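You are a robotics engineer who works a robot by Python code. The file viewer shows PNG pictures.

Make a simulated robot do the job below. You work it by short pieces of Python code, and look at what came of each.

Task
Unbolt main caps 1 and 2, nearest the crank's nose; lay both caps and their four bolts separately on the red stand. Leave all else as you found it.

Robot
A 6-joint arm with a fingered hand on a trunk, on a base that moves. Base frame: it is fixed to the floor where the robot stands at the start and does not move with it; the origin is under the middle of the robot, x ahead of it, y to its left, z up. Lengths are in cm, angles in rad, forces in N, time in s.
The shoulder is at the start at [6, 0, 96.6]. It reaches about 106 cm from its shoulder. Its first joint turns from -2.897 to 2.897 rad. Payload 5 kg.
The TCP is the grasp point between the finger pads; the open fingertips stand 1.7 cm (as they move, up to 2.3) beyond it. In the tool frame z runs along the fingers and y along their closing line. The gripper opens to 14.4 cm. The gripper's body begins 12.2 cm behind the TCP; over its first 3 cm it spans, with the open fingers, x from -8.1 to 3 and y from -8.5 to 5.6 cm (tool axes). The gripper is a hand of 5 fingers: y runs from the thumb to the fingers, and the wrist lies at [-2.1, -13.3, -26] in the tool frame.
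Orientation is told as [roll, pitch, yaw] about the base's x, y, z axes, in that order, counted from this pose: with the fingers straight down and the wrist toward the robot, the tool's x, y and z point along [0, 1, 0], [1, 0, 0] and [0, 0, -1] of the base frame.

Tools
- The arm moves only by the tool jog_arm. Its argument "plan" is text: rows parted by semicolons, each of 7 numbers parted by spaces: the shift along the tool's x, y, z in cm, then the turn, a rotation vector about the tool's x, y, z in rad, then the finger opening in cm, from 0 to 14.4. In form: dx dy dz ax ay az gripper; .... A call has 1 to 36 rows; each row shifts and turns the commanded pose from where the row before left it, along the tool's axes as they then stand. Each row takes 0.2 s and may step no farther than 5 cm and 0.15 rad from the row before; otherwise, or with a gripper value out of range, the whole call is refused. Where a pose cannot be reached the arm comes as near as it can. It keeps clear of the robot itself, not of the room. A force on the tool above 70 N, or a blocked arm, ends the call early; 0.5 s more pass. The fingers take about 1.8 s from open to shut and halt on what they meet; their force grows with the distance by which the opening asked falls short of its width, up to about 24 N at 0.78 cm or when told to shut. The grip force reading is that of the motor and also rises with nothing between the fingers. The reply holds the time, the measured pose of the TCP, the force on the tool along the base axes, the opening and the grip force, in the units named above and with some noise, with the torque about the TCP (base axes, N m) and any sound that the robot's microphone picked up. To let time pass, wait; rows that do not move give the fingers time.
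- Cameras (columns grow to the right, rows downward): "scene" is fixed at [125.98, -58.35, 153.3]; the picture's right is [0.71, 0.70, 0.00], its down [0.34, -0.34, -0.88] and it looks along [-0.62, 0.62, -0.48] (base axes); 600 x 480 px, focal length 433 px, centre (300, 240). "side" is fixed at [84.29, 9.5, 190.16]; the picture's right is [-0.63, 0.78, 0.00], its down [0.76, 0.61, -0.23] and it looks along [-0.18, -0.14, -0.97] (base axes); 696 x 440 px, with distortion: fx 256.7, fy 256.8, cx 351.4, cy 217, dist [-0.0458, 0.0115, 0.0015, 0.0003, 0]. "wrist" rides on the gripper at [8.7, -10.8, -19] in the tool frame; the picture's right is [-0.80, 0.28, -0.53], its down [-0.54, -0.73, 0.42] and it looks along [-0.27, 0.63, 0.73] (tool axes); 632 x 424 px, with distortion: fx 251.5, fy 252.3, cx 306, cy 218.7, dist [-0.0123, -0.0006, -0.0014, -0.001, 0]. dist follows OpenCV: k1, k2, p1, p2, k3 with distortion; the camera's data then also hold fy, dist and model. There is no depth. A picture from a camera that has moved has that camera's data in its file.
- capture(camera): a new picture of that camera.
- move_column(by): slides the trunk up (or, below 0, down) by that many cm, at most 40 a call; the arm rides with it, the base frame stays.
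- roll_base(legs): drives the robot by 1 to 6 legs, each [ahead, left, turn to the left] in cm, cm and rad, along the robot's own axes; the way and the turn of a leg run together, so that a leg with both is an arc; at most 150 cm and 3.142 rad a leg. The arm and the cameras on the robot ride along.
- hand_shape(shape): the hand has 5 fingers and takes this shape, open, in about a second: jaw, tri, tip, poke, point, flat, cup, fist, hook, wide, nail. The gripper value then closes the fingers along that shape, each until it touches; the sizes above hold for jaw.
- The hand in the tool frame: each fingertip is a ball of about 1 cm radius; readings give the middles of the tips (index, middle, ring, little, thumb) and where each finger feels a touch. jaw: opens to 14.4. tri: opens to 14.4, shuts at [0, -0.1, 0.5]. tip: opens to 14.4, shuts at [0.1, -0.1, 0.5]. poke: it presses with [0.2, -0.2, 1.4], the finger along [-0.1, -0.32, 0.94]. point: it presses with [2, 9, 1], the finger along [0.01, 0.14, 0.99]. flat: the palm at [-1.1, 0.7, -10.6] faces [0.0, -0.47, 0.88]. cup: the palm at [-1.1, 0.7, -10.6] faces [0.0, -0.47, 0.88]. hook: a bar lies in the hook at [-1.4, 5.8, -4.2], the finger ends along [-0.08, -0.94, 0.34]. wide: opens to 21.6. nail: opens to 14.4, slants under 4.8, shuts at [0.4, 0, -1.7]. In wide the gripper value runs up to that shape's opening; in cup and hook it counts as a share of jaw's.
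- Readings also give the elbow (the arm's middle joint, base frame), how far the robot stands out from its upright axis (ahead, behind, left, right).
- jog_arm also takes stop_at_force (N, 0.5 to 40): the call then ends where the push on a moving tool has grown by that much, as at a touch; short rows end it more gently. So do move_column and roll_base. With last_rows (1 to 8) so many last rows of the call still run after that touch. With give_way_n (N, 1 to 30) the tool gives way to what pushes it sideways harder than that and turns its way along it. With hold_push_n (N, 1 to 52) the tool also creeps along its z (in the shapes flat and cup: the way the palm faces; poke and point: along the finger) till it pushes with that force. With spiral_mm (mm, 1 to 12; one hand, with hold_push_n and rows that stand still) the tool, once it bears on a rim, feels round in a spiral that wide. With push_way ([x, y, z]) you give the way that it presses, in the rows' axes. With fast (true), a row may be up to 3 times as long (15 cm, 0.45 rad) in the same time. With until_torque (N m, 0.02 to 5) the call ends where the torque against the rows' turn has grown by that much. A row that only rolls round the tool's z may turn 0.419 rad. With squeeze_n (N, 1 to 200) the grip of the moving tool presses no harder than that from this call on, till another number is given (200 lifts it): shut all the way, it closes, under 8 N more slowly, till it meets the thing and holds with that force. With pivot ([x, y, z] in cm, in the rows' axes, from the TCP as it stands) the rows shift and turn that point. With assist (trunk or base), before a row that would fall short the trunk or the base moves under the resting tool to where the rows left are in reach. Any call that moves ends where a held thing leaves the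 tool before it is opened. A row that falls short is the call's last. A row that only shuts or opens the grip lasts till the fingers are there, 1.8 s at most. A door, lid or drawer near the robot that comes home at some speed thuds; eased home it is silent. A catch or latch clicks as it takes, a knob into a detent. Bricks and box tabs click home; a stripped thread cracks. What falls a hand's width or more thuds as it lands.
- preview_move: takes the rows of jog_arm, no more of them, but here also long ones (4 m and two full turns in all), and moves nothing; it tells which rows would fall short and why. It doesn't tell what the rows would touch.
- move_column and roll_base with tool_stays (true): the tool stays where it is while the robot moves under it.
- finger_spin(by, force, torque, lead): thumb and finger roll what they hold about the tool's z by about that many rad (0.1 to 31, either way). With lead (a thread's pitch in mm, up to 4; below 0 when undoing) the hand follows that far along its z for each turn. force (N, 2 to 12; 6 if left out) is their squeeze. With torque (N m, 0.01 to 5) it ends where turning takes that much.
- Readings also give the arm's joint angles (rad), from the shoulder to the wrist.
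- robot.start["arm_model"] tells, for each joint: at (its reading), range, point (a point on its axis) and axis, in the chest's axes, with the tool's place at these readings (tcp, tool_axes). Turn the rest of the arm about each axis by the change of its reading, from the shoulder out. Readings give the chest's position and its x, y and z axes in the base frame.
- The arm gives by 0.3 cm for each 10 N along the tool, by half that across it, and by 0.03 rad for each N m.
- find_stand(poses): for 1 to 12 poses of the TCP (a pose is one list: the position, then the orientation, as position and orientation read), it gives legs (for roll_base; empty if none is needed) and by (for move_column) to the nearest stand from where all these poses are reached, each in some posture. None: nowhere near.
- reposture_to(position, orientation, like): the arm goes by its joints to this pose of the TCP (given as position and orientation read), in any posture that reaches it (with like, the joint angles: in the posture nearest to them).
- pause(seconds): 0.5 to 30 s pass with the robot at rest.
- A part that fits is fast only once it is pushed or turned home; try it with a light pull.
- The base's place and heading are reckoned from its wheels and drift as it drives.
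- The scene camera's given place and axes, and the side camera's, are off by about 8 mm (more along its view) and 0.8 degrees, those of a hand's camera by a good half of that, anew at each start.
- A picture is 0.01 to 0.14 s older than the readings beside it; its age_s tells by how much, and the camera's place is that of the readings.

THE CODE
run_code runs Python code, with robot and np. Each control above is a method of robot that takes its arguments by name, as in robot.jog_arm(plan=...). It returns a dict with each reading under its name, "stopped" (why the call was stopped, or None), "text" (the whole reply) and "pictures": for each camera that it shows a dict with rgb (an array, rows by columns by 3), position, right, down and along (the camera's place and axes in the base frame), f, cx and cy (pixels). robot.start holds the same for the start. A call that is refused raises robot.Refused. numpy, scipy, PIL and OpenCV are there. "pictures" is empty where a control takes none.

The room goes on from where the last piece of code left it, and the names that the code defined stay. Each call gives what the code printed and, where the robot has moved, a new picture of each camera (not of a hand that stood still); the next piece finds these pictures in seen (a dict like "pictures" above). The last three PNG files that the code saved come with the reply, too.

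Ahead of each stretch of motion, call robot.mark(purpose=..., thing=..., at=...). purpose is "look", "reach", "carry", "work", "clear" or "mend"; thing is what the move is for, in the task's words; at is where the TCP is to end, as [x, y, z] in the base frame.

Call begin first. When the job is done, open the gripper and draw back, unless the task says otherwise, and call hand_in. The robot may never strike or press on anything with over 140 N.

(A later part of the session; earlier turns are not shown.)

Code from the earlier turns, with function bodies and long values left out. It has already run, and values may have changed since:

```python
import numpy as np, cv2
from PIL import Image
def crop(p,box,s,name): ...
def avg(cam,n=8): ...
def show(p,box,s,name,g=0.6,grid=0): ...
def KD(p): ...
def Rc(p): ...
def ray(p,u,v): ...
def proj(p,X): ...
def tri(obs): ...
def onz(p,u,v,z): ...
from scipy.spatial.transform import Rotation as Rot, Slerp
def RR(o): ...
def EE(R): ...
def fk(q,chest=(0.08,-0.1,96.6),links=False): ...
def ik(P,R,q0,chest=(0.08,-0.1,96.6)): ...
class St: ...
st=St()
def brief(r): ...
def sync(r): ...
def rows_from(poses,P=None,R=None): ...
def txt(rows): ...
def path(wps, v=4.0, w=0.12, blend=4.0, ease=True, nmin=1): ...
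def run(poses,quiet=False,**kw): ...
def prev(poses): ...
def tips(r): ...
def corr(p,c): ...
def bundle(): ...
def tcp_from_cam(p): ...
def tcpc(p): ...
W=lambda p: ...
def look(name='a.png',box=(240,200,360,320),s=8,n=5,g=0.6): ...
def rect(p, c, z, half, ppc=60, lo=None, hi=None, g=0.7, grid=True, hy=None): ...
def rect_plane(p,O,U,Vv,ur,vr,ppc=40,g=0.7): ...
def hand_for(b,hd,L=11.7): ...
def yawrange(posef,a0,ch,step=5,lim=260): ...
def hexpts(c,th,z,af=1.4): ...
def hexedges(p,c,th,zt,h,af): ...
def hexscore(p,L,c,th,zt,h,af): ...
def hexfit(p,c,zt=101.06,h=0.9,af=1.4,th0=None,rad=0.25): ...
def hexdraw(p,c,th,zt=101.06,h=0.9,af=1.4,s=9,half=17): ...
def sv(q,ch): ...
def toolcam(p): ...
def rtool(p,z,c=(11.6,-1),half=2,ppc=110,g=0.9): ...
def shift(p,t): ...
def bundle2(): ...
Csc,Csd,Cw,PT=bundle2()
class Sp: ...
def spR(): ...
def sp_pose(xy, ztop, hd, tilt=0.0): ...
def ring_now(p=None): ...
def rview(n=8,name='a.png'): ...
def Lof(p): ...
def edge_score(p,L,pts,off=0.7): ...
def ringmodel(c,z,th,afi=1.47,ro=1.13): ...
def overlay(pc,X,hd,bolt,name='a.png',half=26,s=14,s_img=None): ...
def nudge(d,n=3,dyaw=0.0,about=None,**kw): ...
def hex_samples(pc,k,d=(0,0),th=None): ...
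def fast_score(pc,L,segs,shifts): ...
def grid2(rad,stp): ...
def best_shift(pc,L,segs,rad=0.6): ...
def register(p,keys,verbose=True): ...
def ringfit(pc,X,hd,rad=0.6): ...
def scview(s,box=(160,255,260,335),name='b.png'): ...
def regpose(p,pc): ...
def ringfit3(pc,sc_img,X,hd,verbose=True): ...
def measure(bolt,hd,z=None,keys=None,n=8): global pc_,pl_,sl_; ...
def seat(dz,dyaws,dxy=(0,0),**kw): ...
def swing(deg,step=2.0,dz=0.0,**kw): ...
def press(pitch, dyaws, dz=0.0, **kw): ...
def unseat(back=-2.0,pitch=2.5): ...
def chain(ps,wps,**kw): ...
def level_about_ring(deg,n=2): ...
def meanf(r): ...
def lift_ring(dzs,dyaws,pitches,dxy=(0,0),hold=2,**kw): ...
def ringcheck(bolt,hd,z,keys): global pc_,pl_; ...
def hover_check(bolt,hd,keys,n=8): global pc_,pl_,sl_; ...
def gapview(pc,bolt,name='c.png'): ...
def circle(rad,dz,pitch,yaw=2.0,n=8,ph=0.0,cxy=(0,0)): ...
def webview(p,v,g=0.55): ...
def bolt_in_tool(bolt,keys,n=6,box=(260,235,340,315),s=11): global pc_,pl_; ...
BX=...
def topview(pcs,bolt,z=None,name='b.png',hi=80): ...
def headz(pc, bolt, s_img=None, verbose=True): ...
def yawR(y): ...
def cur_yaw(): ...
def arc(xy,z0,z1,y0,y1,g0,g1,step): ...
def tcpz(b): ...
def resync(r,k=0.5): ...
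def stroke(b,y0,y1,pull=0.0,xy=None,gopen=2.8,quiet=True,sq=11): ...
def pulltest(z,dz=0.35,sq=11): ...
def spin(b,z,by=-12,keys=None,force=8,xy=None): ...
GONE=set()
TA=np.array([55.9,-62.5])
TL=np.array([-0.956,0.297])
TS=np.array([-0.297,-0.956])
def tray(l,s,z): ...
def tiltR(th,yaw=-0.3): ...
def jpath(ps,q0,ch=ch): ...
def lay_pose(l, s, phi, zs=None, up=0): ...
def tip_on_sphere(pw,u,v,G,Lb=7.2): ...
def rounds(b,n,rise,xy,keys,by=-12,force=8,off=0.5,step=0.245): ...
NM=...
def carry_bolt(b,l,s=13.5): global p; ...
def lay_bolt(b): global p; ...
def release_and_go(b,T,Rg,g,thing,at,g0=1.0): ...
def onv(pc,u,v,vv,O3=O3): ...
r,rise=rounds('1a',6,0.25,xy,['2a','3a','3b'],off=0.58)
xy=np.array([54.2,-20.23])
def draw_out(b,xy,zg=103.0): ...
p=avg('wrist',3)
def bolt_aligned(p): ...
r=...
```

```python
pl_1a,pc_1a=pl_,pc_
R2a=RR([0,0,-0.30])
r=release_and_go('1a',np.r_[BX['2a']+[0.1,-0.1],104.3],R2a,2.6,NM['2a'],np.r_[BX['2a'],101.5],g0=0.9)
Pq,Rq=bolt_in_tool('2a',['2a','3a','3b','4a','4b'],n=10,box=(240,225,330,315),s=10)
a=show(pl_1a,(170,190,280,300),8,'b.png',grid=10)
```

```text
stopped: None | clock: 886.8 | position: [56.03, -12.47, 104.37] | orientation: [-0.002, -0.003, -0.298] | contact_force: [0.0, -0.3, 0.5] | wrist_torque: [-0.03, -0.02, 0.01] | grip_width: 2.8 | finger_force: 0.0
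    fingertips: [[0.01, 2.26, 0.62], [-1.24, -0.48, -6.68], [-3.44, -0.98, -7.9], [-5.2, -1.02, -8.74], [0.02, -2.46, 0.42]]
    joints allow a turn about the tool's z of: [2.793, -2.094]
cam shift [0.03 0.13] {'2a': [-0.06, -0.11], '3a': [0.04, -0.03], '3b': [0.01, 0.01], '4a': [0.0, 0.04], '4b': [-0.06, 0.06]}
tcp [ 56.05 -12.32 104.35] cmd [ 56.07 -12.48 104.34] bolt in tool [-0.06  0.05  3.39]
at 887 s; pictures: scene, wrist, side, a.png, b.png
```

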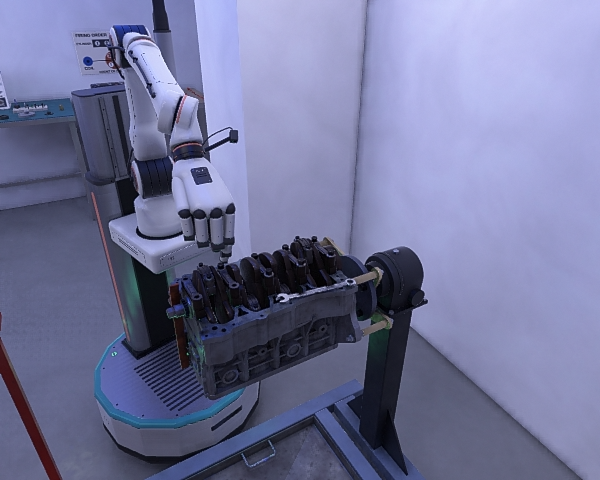

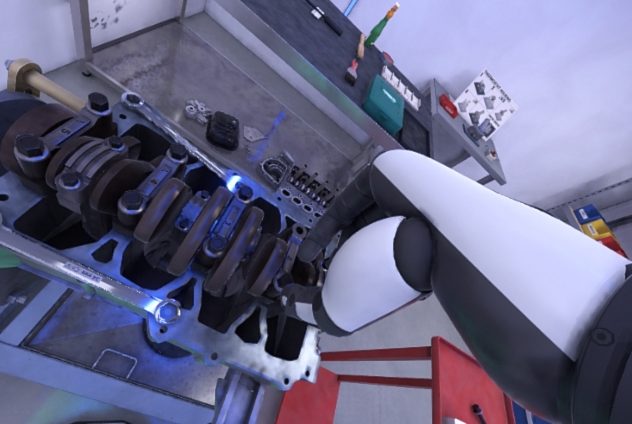

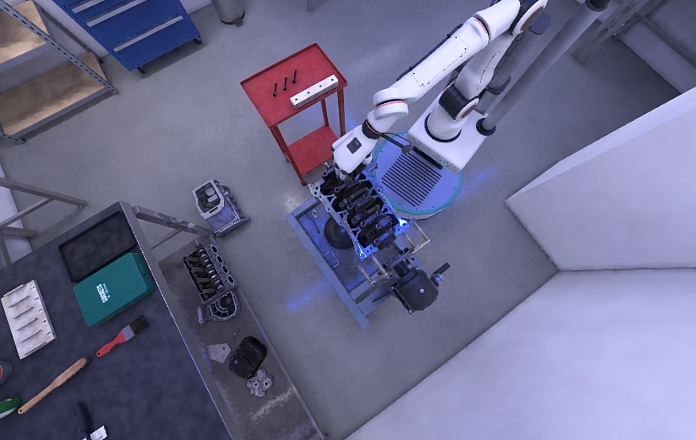

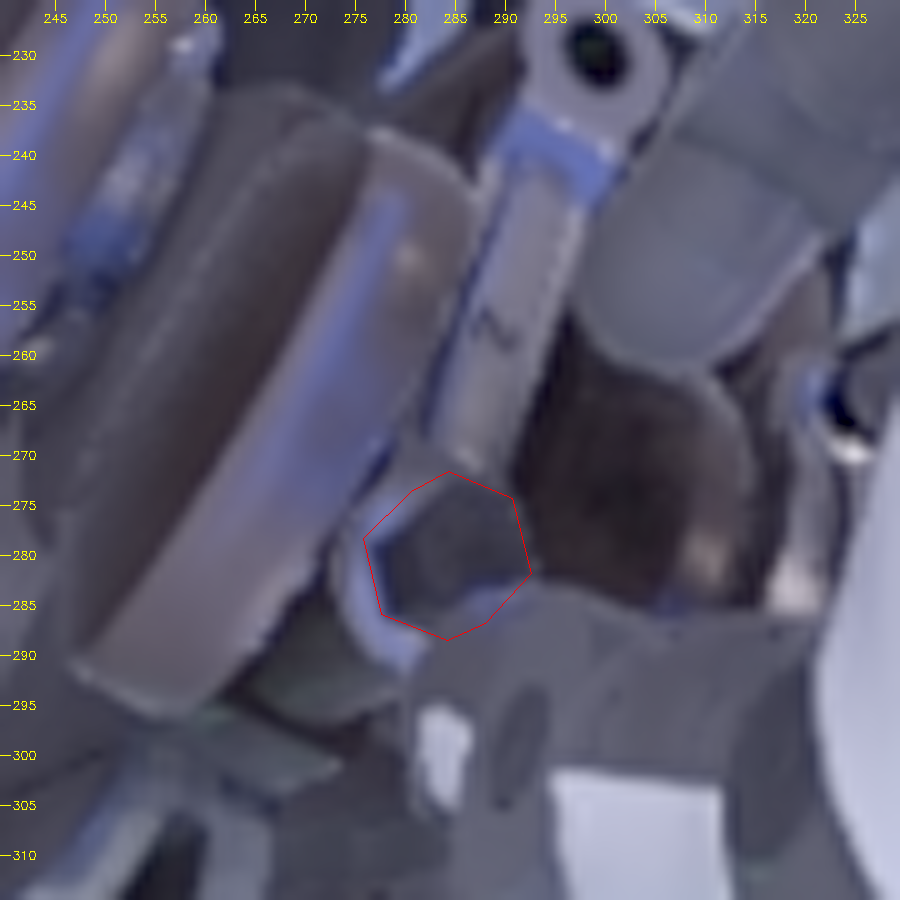

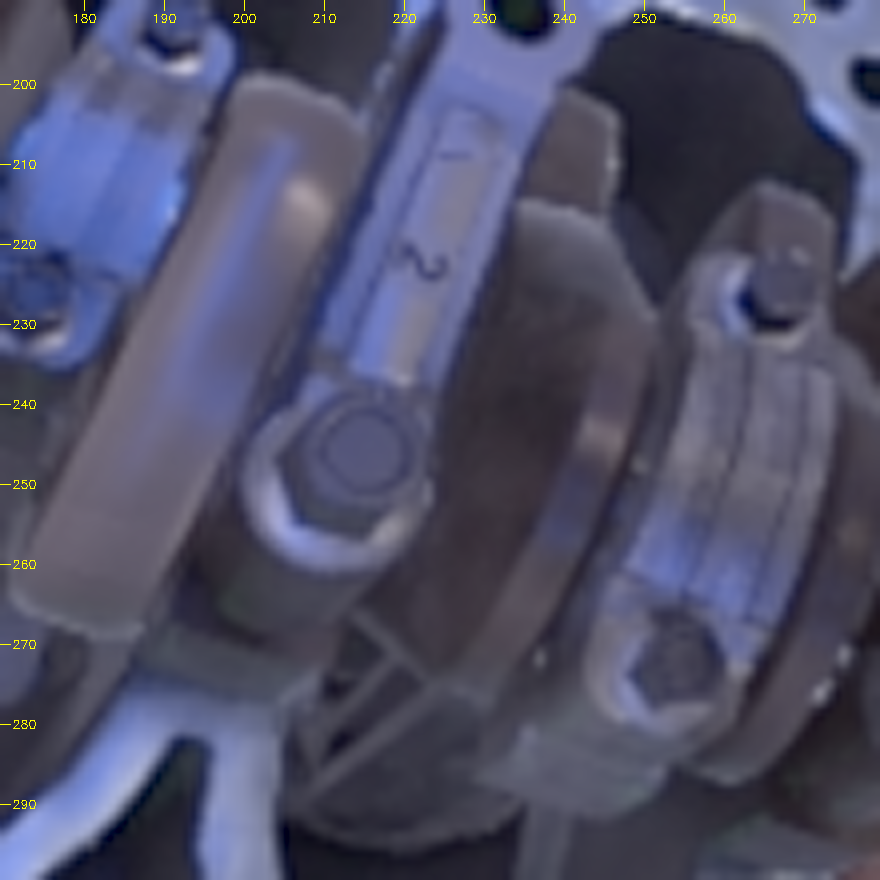

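```python
O2=np.r_[(BX['2a']+BX['2b'])/2,0]
cwA=[(287,245),(285,254),(281,264),(276,273),(271,281),(265,289),(259,295)]
cwB=[(215,208),(211,220),(205.5,232),(200,242),(195,252),(190,262),(187,268)]
for vv in [1.2,1.35,1.5,1.7]:
    print('cw',vv,[tuple(onv(pc_,*q,vv,O2).round(1)) for q in cwA].__str__().replace('np.float64',''))
    print('   ',vv,[tuple(onv(pc_1a,*q,vv,O2).round(1)) for q in cwB].__str__().replace('np.float64',''))
wA=[(306,263),(308,270),(308,277),(306,284)]; wB=[(244,230),(242.5,238),(240,247),(235.5,258),(229,271)]
for vv in [-1.4,-1.8,-2.2,-2.6]:
    print('web',vv,[tuple(onv(pc_,*q,vv,O2).round(1)) for q in wA].__str__().replace('np.float64',''))
    print('    ',vv,[tuple(onv(pc_1a,*q,vv,O2).round(1)) for q in wB].__str__().replace('np.float64',''))
```

```text
cw 1.2 [((0.1), (100.9)), ((-1.2), (101.3)), ((-2.5), (101.1)), ((-3.4), (100.6)), ((-4.2), (100.0)), ((-4.9), (99.1)), ((-5.3), (97.9))]
    1.2 [((0.3), (100.4)), ((-1.8), (101.6)), ((-2.8), (101.2)), ((-3.3), (99.9)), ((-4.0), (99.0)), ((-4.8), (98.2)), ((-5.2), (97.7))]
cw 1.35 [((-0.2), (101.3)), ((-1.5), (101.7)), ((-2.7), (101.5)), ((-3.6), (101.0)), ((-4.3), (100.5)), ((-5.0), (99.6)), ((-5.5), (98.4))]
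    1.35 [((-1.0), (102.5)), ((-2.8), (103.6)), ((-3.8), (103.2)), ((-4.2), (102.0)), ((-4.9), (101.2)), ((-5.6), (100.5)), ((-6.0), (100.0))]
cw 1.5 [((-0.4), (101.7)), ((-1.7), (102.1)), ((-2.9), (102.0)), ((-3.8), (101.5)), ((-4.5), (100.9)), ((-5.2), (100.0)), ((-5.6), (98.9))]
    1.5 [((-2.2), (104.5)), ((-3.9), (105.5)), ((-4.8), (105.2)), ((-5.2), (104.1)), ((-5.7), (103.4)), ((-6.3), (102.8)), ((-6.7), (102.3))]
cw 1.7 [((-0.8), (102.3)), ((-2.0), (102.6)), ((-3.2), (102.5)), ((-4.0), (102.0)), ((-4.8), (101.4)), ((-5.4), (100.6)), ((-5.8), (99.5))]
    1.7 [((-3.9), (107.3)), ((-5.3), (108.1)), ((-6.1), (107.9)), ((-6.4), (106.9)), ((-6.9), (106.4)), ((-7.4), (105.8)), ((-7.7), (105.5))]
web -1.4 [((-1.1), (101.5)), ((-2.2), (102.4)), ((-3.2), (102.9)), ((-4.0), (102.8))]
     -1.4 [((-2.6), (103.7)), ((-3.5), (104.1)), ((-4.4), (104.3)), ((-5.3), (103.9)), ((-6.2), (103.2))]
web -1.8 [((-0.6), (100.7)), ((-1.8), (101.7)), ((-2.8), (102.1)), ((-3.6), (102.1))]
     -1.8 [((-1.6), (101.9)), ((-2.6), (102.4)), ((-3.6), (102.5)), ((-4.5), (102.2)), ((-5.5), (101.3))]
web -2.2 [((-0.1), (99.9)), ((-1.4), (100.9)), ((-2.4), (101.3)), ((-3.2), (101.3))]
     -2.2 [((-0.6), (100.1)), ((-1.7), (100.6)), ((-2.8), (100.8)), ((-3.8), (100.4)), ((-4.8), (99.5))]
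web -2.6 [((0.4), (99.1)), ((-0.9), (100.1)), ((-2.0), (100.6)), ((-2.8), (100.5))]
     -2.6 [((0.4), (98.4)), ((-0.8), (98.8)), ((-1.9), (99.0)), ((-3.1), (98.6)), ((-4.2), (97.6))]
at 887 s; pictures: none, as the robot has not moved
```

```python
xy=np.array([56.12,-12.51]); R26=RR([0,0,-0.45])
robot.mark(purpose='reach',thing=NM['2a'],at=[56.1,-12.5,101.5])
Rs=Slerp([0,1],Rot.from_matrix([st.R,R26]))([0.25,0.6,0.9,1,1,1]).as_matrix()
r=run([(np.r_[xy,z],R_,g) for (z,g),R_ in zip([(103.8,2.5),(103.2,2.2),(102.6,2.0),(102.1,1.9),(101.75,1.9),(101.5,1.9)],Rs)],stop_at_force=3)
if not r['stopped']:
    r,rise=rounds('2a',1,0.0,xy,['3a','3b','4a','4b'])
```

```text
stopped: None | clock: 888.6 | position: [56.04, -12.55, 101.49] | orientation: [0.003, 0.002, -0.447] | contact_force: [0.5, 0.0, -0.4] | wrist_torque: [0.01, 0.02, 0.0] | grip_width: 1.84 | finger_force: 0.1
    fingertips: [[0.09, 1.85, 0.59], [-1.15, -0.69, -6.7], [-3.53, -1.09, -7.85], [-5.08, -1.22, -8.79], [0.04, -2.15, 0.38]]
    joints allow a turn about the tool's z of: [3.665, 0.0]
spin: t 899.6 it turns too hard, or the strokes slip, at about 0.17 N m pos [56.04, -12.51, 101.51] [-0.001, 0.002, -0.45] w 1.59 F [ 0.54 -0.5  -0.02] ['fingertips: [[0.74, 1.76, 0.53], [-1.29, -0.43, -7.17], [-3.59, -0.95, -8.41], [-5.17, -1.0, -9.3], [-0.76, -2.06, 0.46]]', 'touch: [[1.59, 1.61, 0.55], -, -, -, -]', 'fingers rolled: -3.037', 'strokes: 4']
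cam shift [-0.02 -0.05] {'3a': [0.06, -0.07], '3b': [0.02, 0.0], '4a': [0.0, 0.0], '4b': [-0.05, 0.01]}
tcp [ 56.07 -12.38 101.44] cmd [ 56.12 -12.51 101.5 ] bolt in tool [-0.02  0.01  0.48]
hex 44 rise 0.24 score 29.8
   -> predicted 0.07 measured 0.12
at 900 s; pictures: scene, wrist, side, a.png
```

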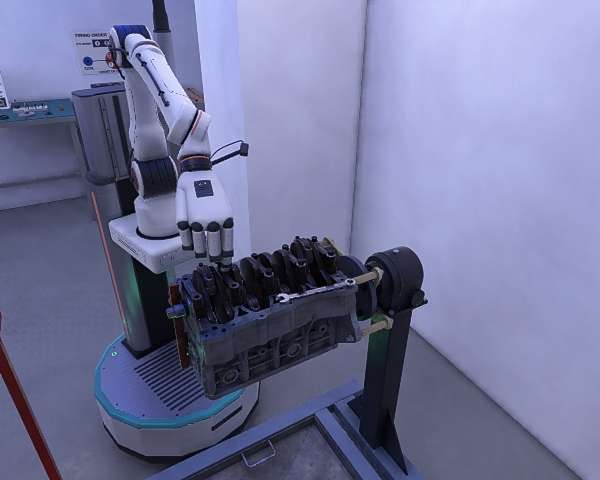

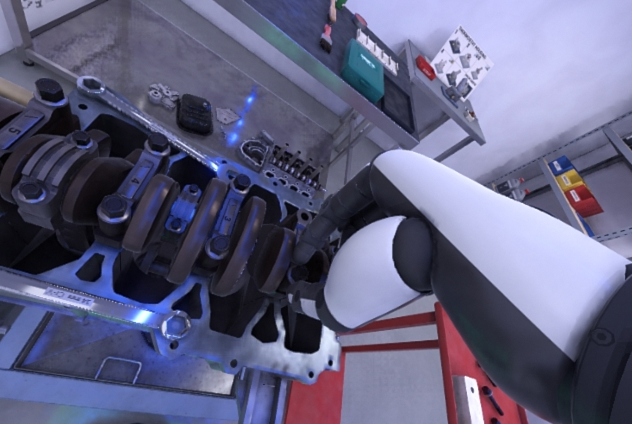

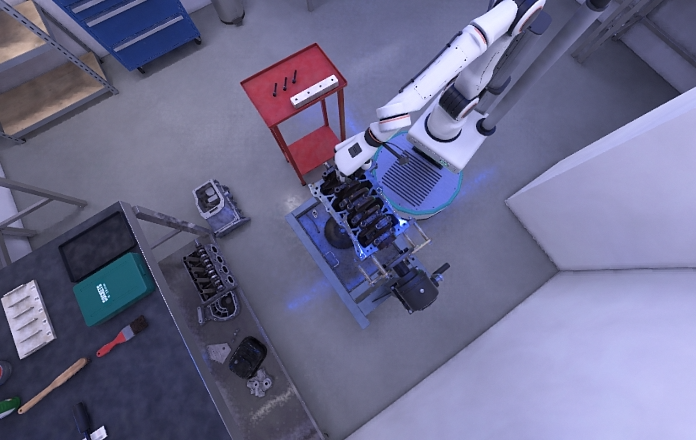

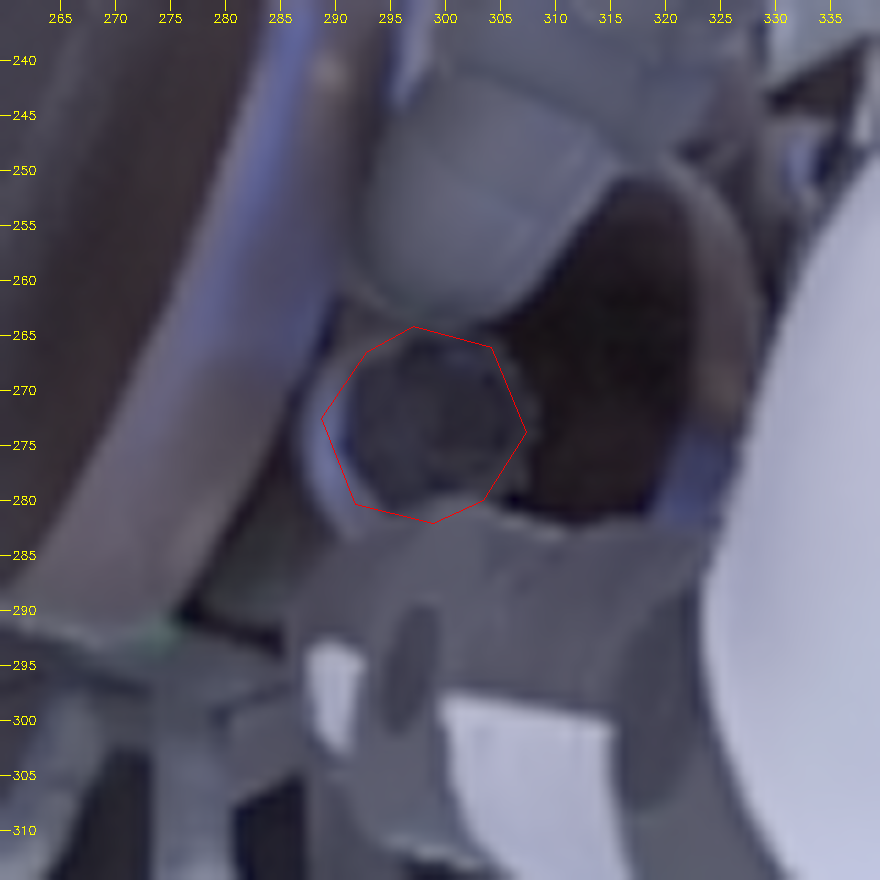

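```python
R30=RR([0,0,-0.54]); xy=np.array([56.11,-12.54])
robot.mark(purpose='work',thing=NM['2a'],at=[56.1,-12.5,101.55])
r=run([(np.r_[xy,101.55],R30,1.9)],quiet=True)
r,rise=rounds('2a',1,0.07,xy,['3a','3b','4a','4b'],off=0.48)
```

```text
spin: t 926.8 None pos [56.14, -12.53, 101.7] [-0.003, 0.001, -0.54] w 1.66 F [-0.44  0.56  0.07] ['fingertips: [[0.8, 1.71, 0.48], [-1.32, -0.39, -7.19], [-3.59, -0.86, -8.28], [-5.32, -0.93, -9.18], [-0.77, -1.75, 0.43]]', 'fingers rolled: -9.704', 'strokes: 12']
cam shift [0.1  0.06] {'3a': [0.03, -0.05], '3b': [0.02, -0.01], '4a': [0.02, 0.01], '4b': [-0.06, 0.02]}
tcp [ 56.09 -12.45 101.53] cmd [ 56.11 -12.54 101.55] bolt in tool [ 0.03 -0.04  0.57]
hex 44 rise 0.57 score 30.9
   -> predicted 0.3 measured 0.45
at 927 s; pictures: scene, wrist, side, a.png
```

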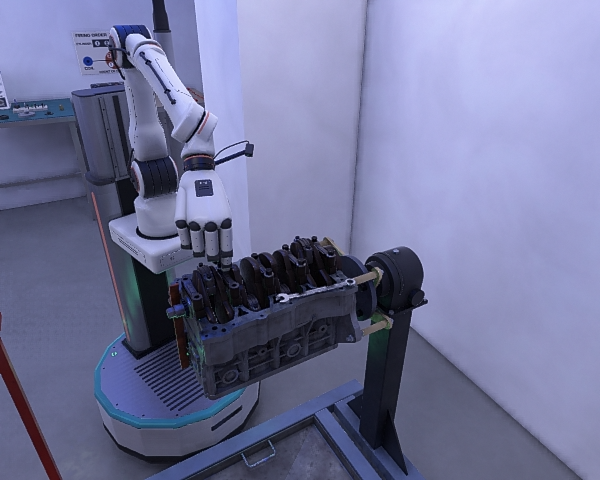

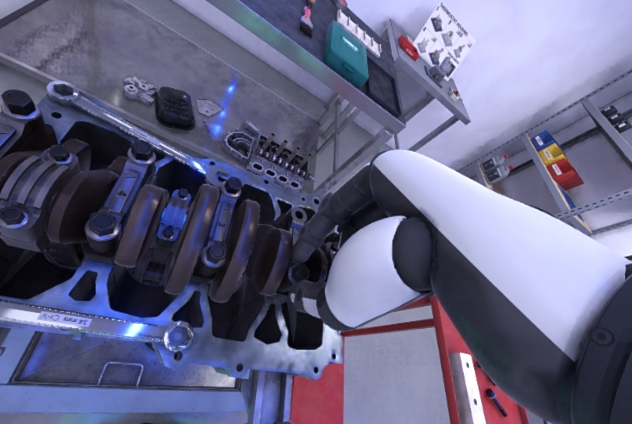

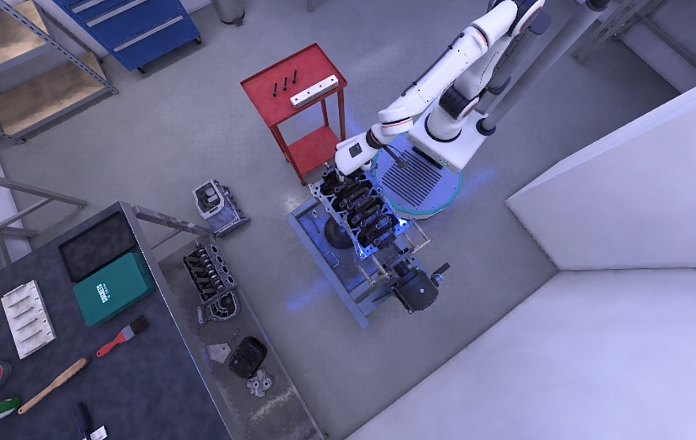

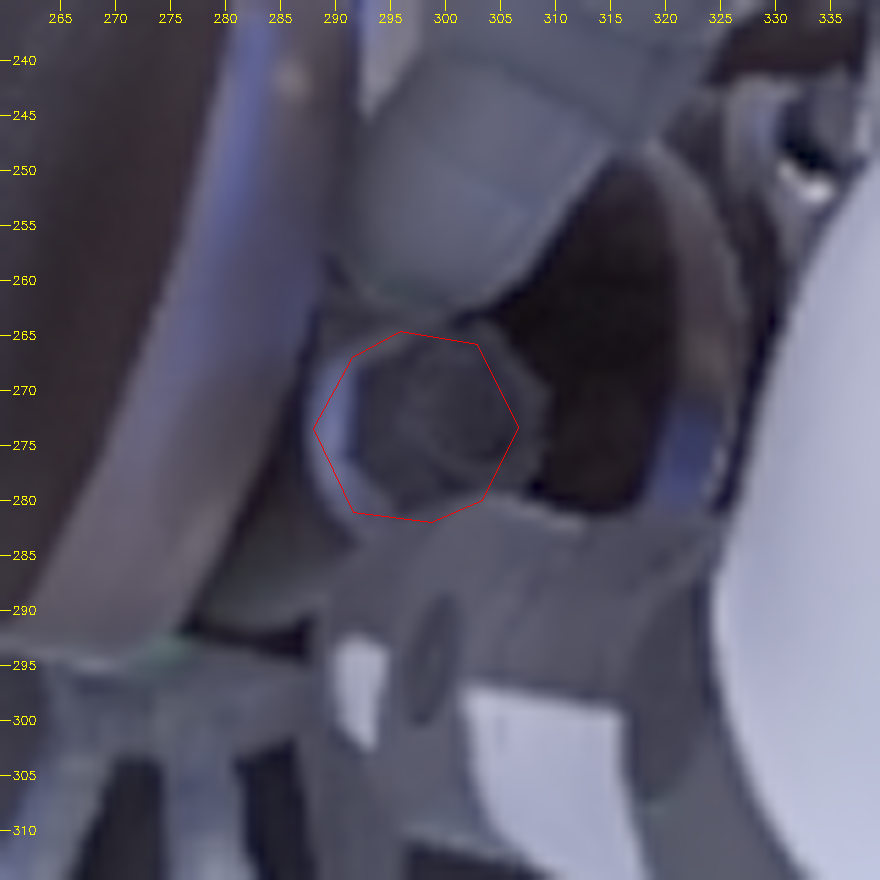

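```python
r,rise=rounds('2a',5,0.36,xy,['3a','3b','4a','4b'],off=0.5,step=0.275); print(rise)
```

```text
spin: t 953.8 None pos [56.14, -12.54, 101.81] [-0.003, 0.001, -0.54] w 1.65 F [ 0.65 -0.72  0.  ] ['fingertips: [[0.82, 1.6, 0.49], [-1.17, -0.41, -7.15], [-3.55, -0.97, -8.35], [-5.21, -0.97, -9.27], [-0.64, -1.86, 0.36]]', 'fingers rolled: -10.053', 'strokes: 12']
cam shift [-0.06 -0.02] {'3a': [0.04, -0.05], '3b': [0.01, -0.01], '4a': [0.01, 0.02], '4b': [-0.06, 0.03]}
tcp [ 56.02 -12.44 101.78] cmd [ 56.11 -12.54 101.82] bolt in tool [0.06 0.03 0.82]
hex 40 rise 0.86 score 32.7
   -> predicted 0.63 measured 0.74
spin: t 981.0 None pos [56.13, -12.51, 102.25] [-0.003, 0.001, -0.54] w 1.26 F [ 0.38 -0.2   0.16] ['fingertips: [[0.82, 1.6, 0.64], [-1.15, -0.54, -7.19], [-3.51, -0.85, -8.25], [-5.12, -0.97, -9.26], [-0.71, -1.96, 0.39]]', 'fingers rolled: -9.983', 'strokes: 12']
cam shift [ 0.01 -0.05] {'3a': [0.01, -0.06], '3b': [0.04, -0.02], '4a': [0.01, 0.04], '4b': [-0.02, 0.03]}
tcp [ 55.99 -12.44 102.19] cmd [ 56.11 -12.54 102.12] bolt in tool [0.07 0.05 1.23]
hex 44 rise 1.22 score 27.6
   -> predicted 0.92 measured 1.1
spin: t 1008.2 None pos [56.09, -12.42, 102.45] [-0.003, 0.001, -0.54] w 1.43 F [ 1.13 -0.45  0.33] ['fingertips: [[0.79, 1.71, 0.56], [-1.13, -0.45, -7.2], [-3.51, -0.83, -8.25], [-5.23, -1.02, -9.16], [-0.69, -1.89, 0.4]]', 'fingers rolled: -10.263', 'strokes: 12']
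cam shift [0.04 0.06] {'3a': [0.01, -0.05], '3b': [0.02, -0.01], '4a': [0.0, 0.02], '4b': [-0.04, 0.02]}
tcp [ 55.97 -12.43 102.44] cmd [ 56.11 -12.54 102.44] bolt in tool [0.08 0.08 1.48]
hex 40 rise 1.5 score 30.6
   -> predicted 1.25 measured 1.38
spin: t 1035.1 None pos [55.99, -12.59, 102.8] [-0.001, 0.001, -0.54] w 1.14 F [ 0.48 -0.25  0.07] ['fingertips: [[0.79, 1.64, 0.57], [-1.21, -0.53, -7.24], [-3.56, -0.91, -8.28], [-5.16, -0.98, -9.38], [-0.86, -1.9, 0.39]]', 'fingers rolled: -10.018', 'strokes: 12']
cam shift [-0.07  0.16] {'3a': [0.0, -0.05], '3b': [0.02, -0.04], '4a': [-0.01, 0.02], '4b': [0.0, 0.03]}
tcp [ 55.94 -12.49 102.81] cmd [ 56.11 -12.54 102.75] bolt in tool [0.14 0.08 1.85]
hex 12 rise 1.79 score 28.0
   -> predicted 1.55 measured 1.67
spin: t 1062.6 None pos [56.09, -12.58, 103.13] [-0.001, 0.001, -0.54] w 1.48 F [0.02 0.02 0.05] ['fingertips: [[0.69, 1.72, 0.58], [-1.23, -0.49, -7.33], [-3.51, -0.91, -8.4], [-5.2, -0.98, -9.21], [-0.68, -1.79, 0.46]]', 'fingers rolled: -9.826', 'strokes: 12']
cam shift [-0.    0.12] {'3a': [0.03, -0.04], '3b': [0.01, -0.01], '4a': [0.01, 0.01], '4b': [-0.02, 0.03]}
tcp [ 55.97 -12.52 103.03] cmd [ 56.11 -12.54 103.05] bolt in tool [0.15 0.03 2.07]
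hex 36 rise 2.07 score 31.0
   -> predicted 1.85 measured 1.95
1.87612764423077
at 1063 s; pictures: scene, wrist, side, a.png
```

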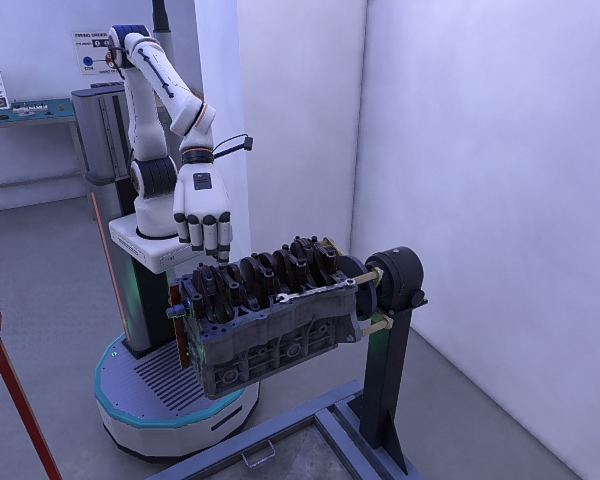

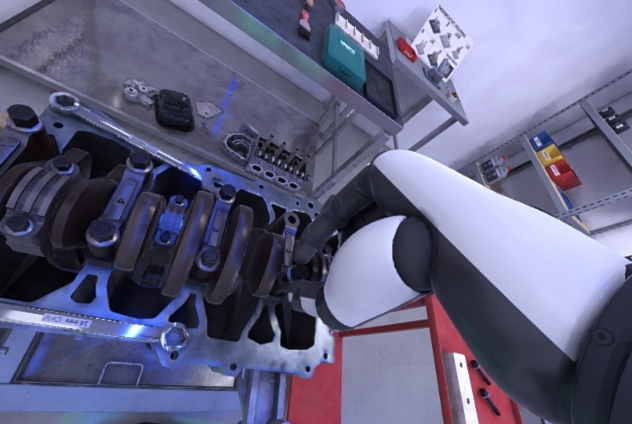

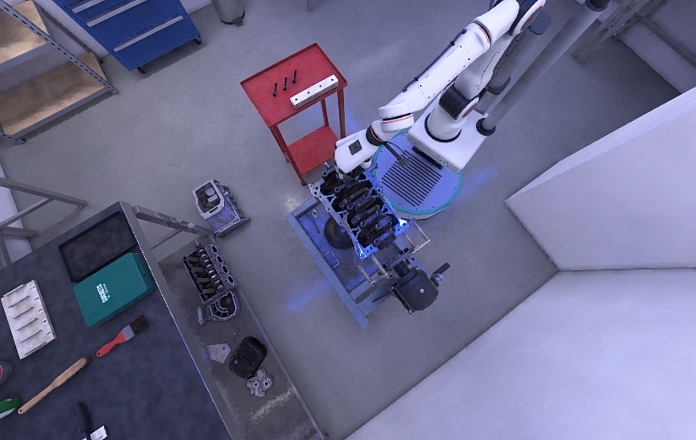

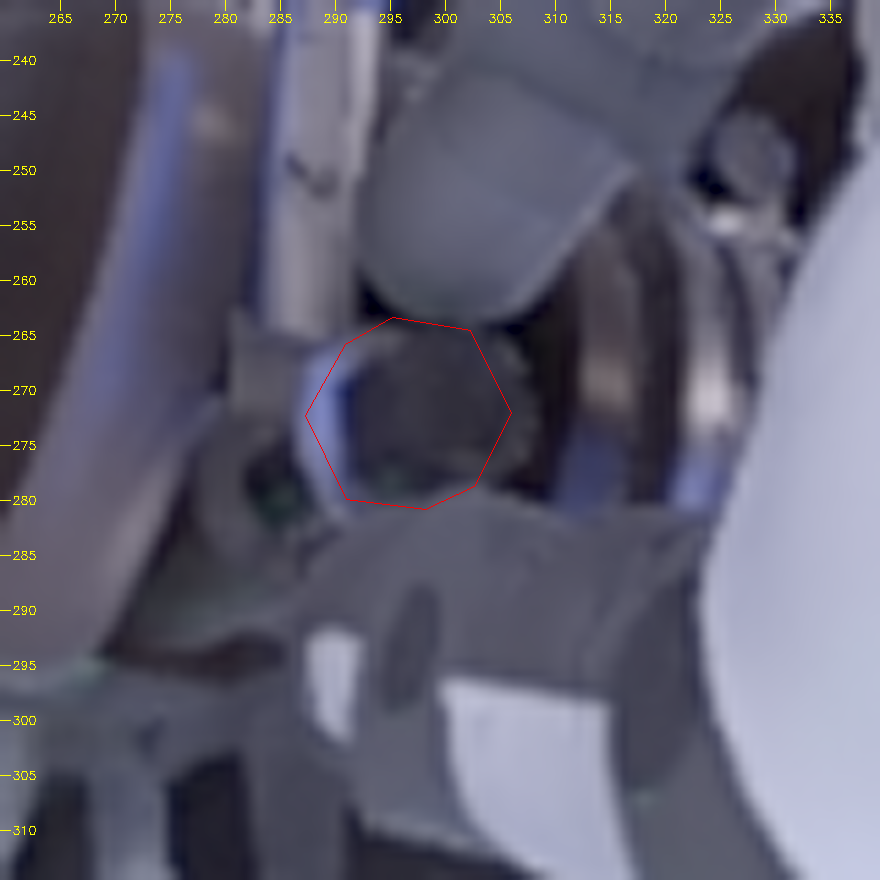

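```python
ok=draw_out('2a',np.array([56.16,-12.49]),103.05)
p=avg('wrist',3); show(p,(230,215,370,335),7,'b.png',grid=10)
```

```text
pull [ 0.25  0.   -0.27] 0.83 [56.08, -12.48, 103.38] None [[0.07, 0.72, 0.59], None, None, None, [0.03, -0.69, 0.39]]
stopped: None | clock: 1067.4 | position: [56.15, -12.53, 108.99] | orientation: [-0.001, 0.001, -0.54] | contact_force: [0.1, -0.1, -0.6] | wrist_torque: [-0.04, 0.02, 0.0] | grip_width: 0.83 | finger_force: 11.1
    fingertips: [[0.12, 1.41, 0.6], [-1.19, -0.27, -8.33], [-3.61, -0.56, -9.28], [-5.31, -0.74, -9.95], [0.02, -1.57, 0.39]]
    touch: [[0.09, 0.73, 0.71], -, -, -, [0.0, -0.72, 0.39]]
    joints allow a turn about the tool's z of: [2.094, -2.269]
at 1067 s; pictures: scene, wrist, side, b.png
```

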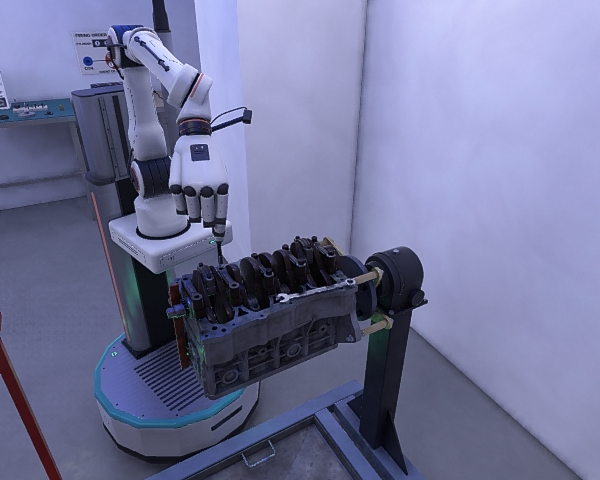

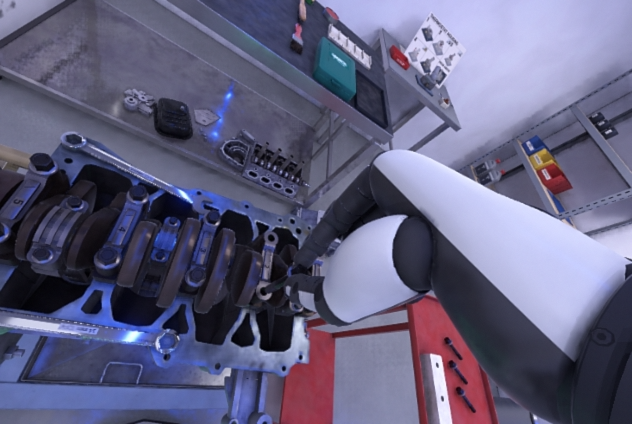

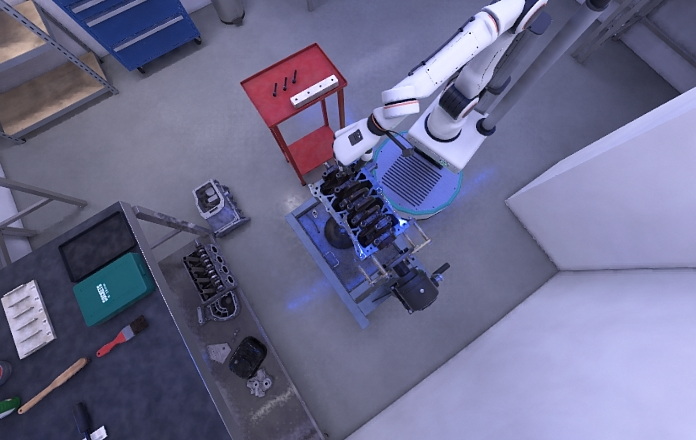

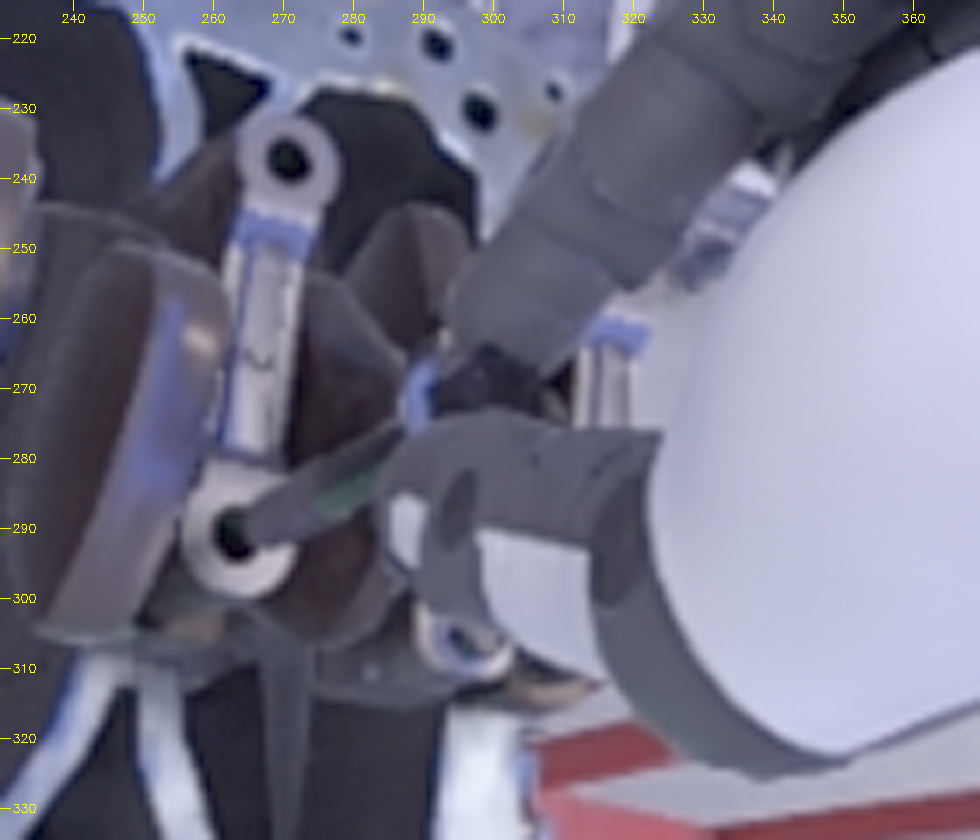

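```python
GONE.add('2a')
p=avg('wrist',8); pw=W(p); sd=corr(avg('side',10),Csd)
def trayview(pc,z,ppc=18):
    ls=np.arange(-4,48,1/ppc); ss=np.arange(-3,33,1/ppc)
    S_,L_=np.meshgrid(ss,ls,indexing='ij'); X=TA[None]+L_.ravel()[:,None]*TL+S_.ravel()[:,None]*TS
    uv=proj(pc,np.c_[X,np.full(len(X),z)]).reshape(*L_.shape,2).astype(np.float32)
    a=cv2.remap(np.asarray(pc['rgb'],np.float32),uv[...,0],uv[...,1],cv2.INTER_CUBIC); a=(np.clip(a/230,0,1)**0.8*255).astype(np.uint8).copy()
    for l in range(0,48,5): x=int((l+4)*ppc); cv2.line(a,(x,0),(x,a.shape[0]),(255,255,0),1); cv2.putText(a,str(l),(x+2,12),0,0.4,(255,255,0),1)
    for s in range(0,33,5): y=int((s+3)*ppc); cv2.line(a,(0,y),(a.shape[1],y),(255,255,0),1); cv2.putText(a,str(s),(2,y-2),0,0.4,(255,255,0),1)
    return a
Image.fromarray(trayview(pw,85.0)).save('a.png'); Image.fromarray(trayview(sd,85.0)).save('b.png')
```

```text
at 1067 s; pictures: a.png, b.png
```

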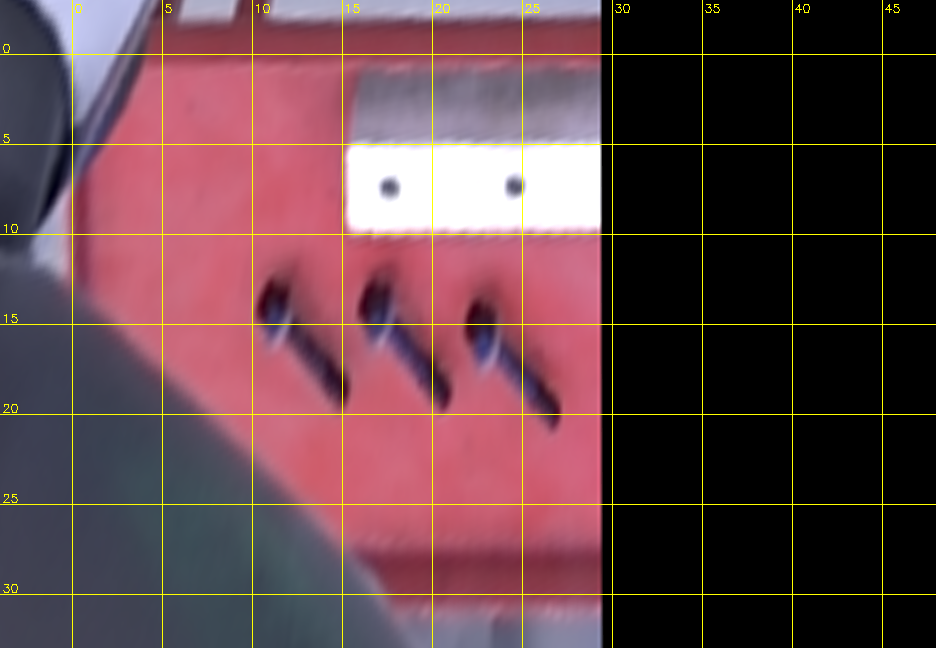

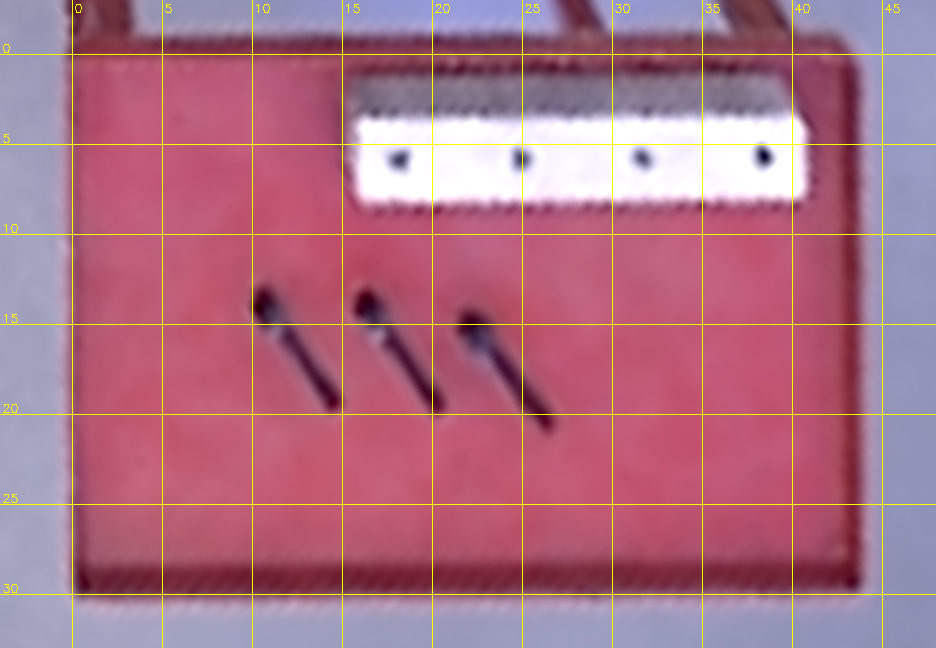

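```python
r=carry_bolt('2a',4.6)
if not r['stopped'] and r['grip_width']>0.6 and bolt_aligned(p):
    show(p,(200,215,360,335),6,'a.png',grid=10); r=lay_bolt('2a')
```

```text
stopped: None | clock: 1073.2 | position: [45.35, -75.42, 92.71] | orientation: [-0.659, -0.001, -0.897] | contact_force: [-0.5, 0.0, -0.7] | wrist_torque: [0.0, -0.04, -0.01] | grip_width: 0.84 | finger_force: 11.3
    fingertips: [[0.12, 1.41, 0.6], [-1.19, -0.27, -8.33], [-3.61, -0.56, -9.28], [-5.31, -0.74, -9.95], [0.02, -1.57, 0.39]]
    touch: [[0.02, 0.63, 0.61], -, -, -, [0.04, -0.7, 0.42]]
    joints allow a turn about the tool's z of: [1.047, -0.698]
end [29.49 21.88 34.72] tray [158.17  61.06  80.33]
stopped: stopped in row 19: the force on the tool changed by as much as was asked; the commanded pose now lies on the row's line, as far along as the tool got | clock: 1077.8 | position: [47.03, -74.05, 85.76] | orientation: [-0.66, -0.003, -0.899] | contact_force: [-0.4, 0.7, 0.3] | wrist_torque: [-0.06, 0.02, -0.02] | grip_width: 0.99 | finger_force: 7.2
    fingertips: [[0.12, 1.41, 0.6], [-1.19, -0.27, -8.33], [-3.61, -0.56, -9.28], [-5.31, -0.74, -9.95], [0.02, -1.57, 0.39]]
    touch: [[0.25, 0.86, 0.83], -, -, -, [0.0, -0.75, 0.53]]
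    joints allow a turn about the tool's z of: [1.047, -0.698]
    stopped in row 19: the force on the tool changed by as much as was asked; the commanded pose now lies on the row's line, as far along as the tool got
at 1078 s; pictures: scene, wrist, side, a.png, b.png
```

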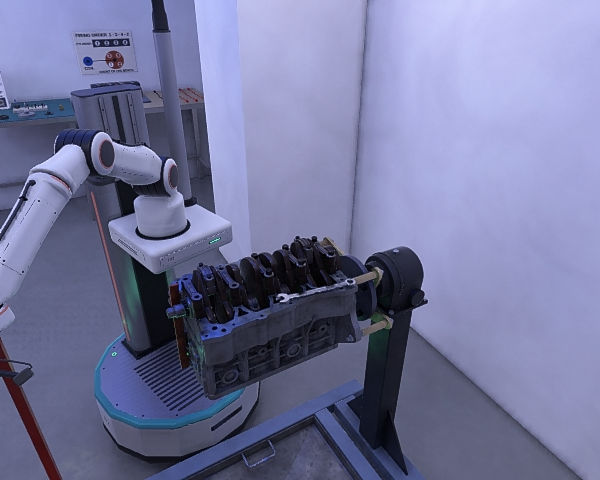

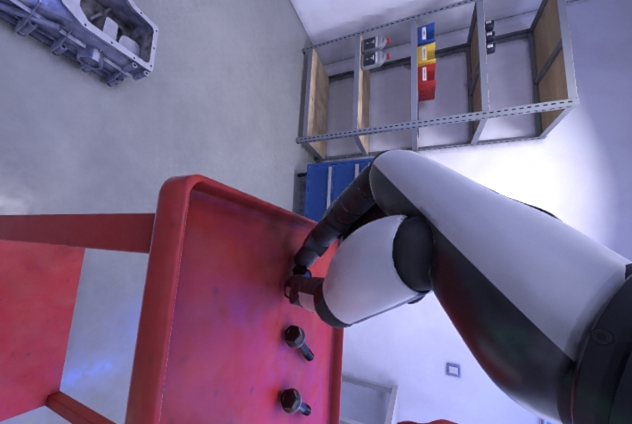

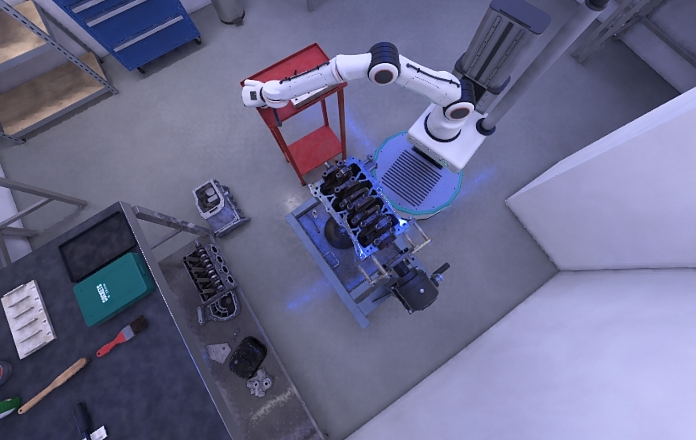

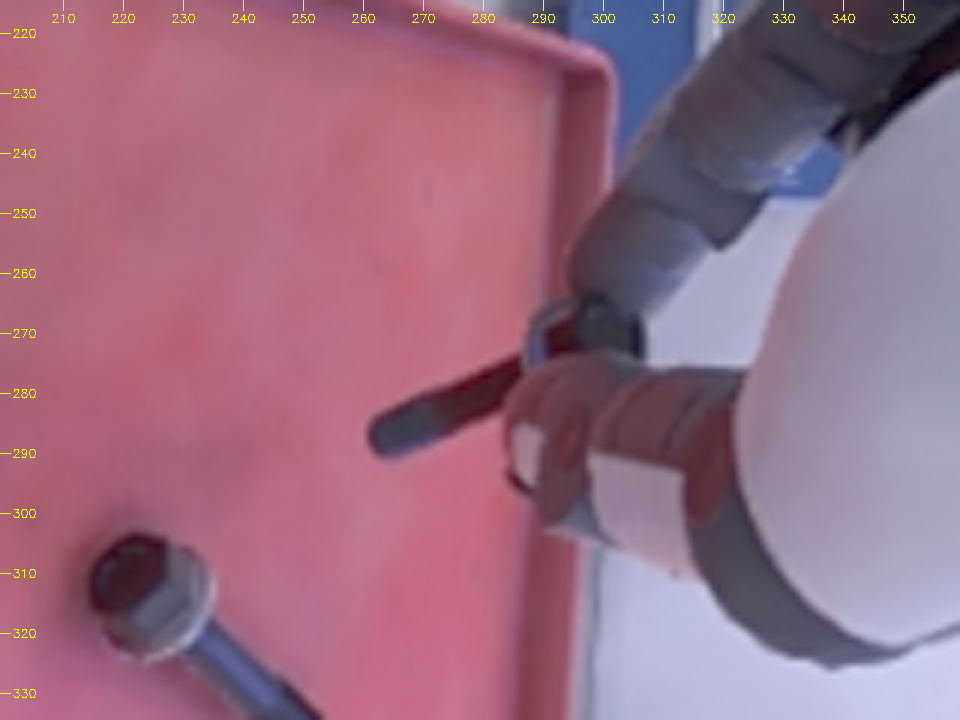

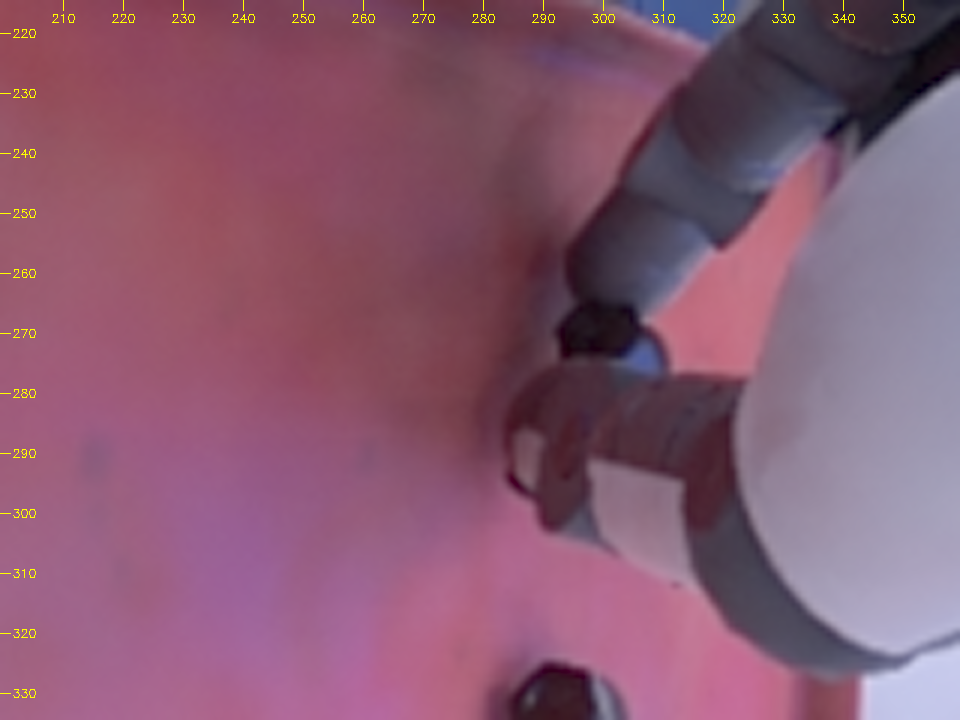

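```python
C1=(BX['1a']+BX['1b'])/2; C2=(BX['2a']+BX['2b'])/2; ycap=np.arctan2(*(BX['1b']-BX['1a']+BX['2b']-BX['2a'])[::-1]); print(C1,C2,ycap)
Rc_=RR([0,0,ycap])
r=release_and_go('2a',np.r_[C1+[0.05,-0.1],104.0],Rc_,11.6,'main cap 1',np.r_[C1,99.4],g0=1.0)
pl_=avg('wrist',10); pc_=register(pl_,['3a','3b','4a','4b']); Pq,Rq=regpose(pl_,pc_); print(Pq,st.P,EE(Rq))
def capview(b,name='a.png',box=(190,150,380,380),s=4):
    a=show(pl_,box,s,name,grid=10)
    for k in (b+'a',b+'b'):
        for rad in (0.55,1.15):
            q=((proj(pc_,[np.r_[BX[k]+rad*np.array([np.cos(t),np.sin(t)]),100.05] for t in np.linspace(0,6.29,30)])-box[:2]+.5)*s).astype(np.int32); cv2.polylines(a,[q],True,(255,0,0),1)
    Image.fromarray(a).save(name)
capview('1')
```

```text
[ 57.5  -21.05] [ 59.54 -13.31] -0.2543948973460505
stopped: None | clock: 1085.2 | position: [57.74, -21.23, 103.82] | orientation: [0.001, 0.007, -0.256] | contact_force: [0.6, -0.1, -0.3] | wrist_torque: [0.02, -0.04, 0.01] | grip_width: 11.84 | finger_force: 0.0
    fingertips: [[0.0, 6.8, 0.62], [-1.3, -0.51, -6.72], [-3.54, -0.98, -7.84], [-5.25, -1.21, -8.86], [0.05, -7.01, 0.59]]
    joints allow a turn about the tool's z of: [2.618, -1.745]
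cam shift [0.04 0.04] {'3a': [0.04, -0.03], '3b': [0.02, -0.03], '4a': [-0.03, -0.02], '4b': [-0.01, 0.02]}
[ 57.53 -21.09 103.93] [ 57.68 -21.21 103.88] [-0.    0.   -0.26]
at 1085 s; pictures: scene, wrist, side, b.png, a.png
```

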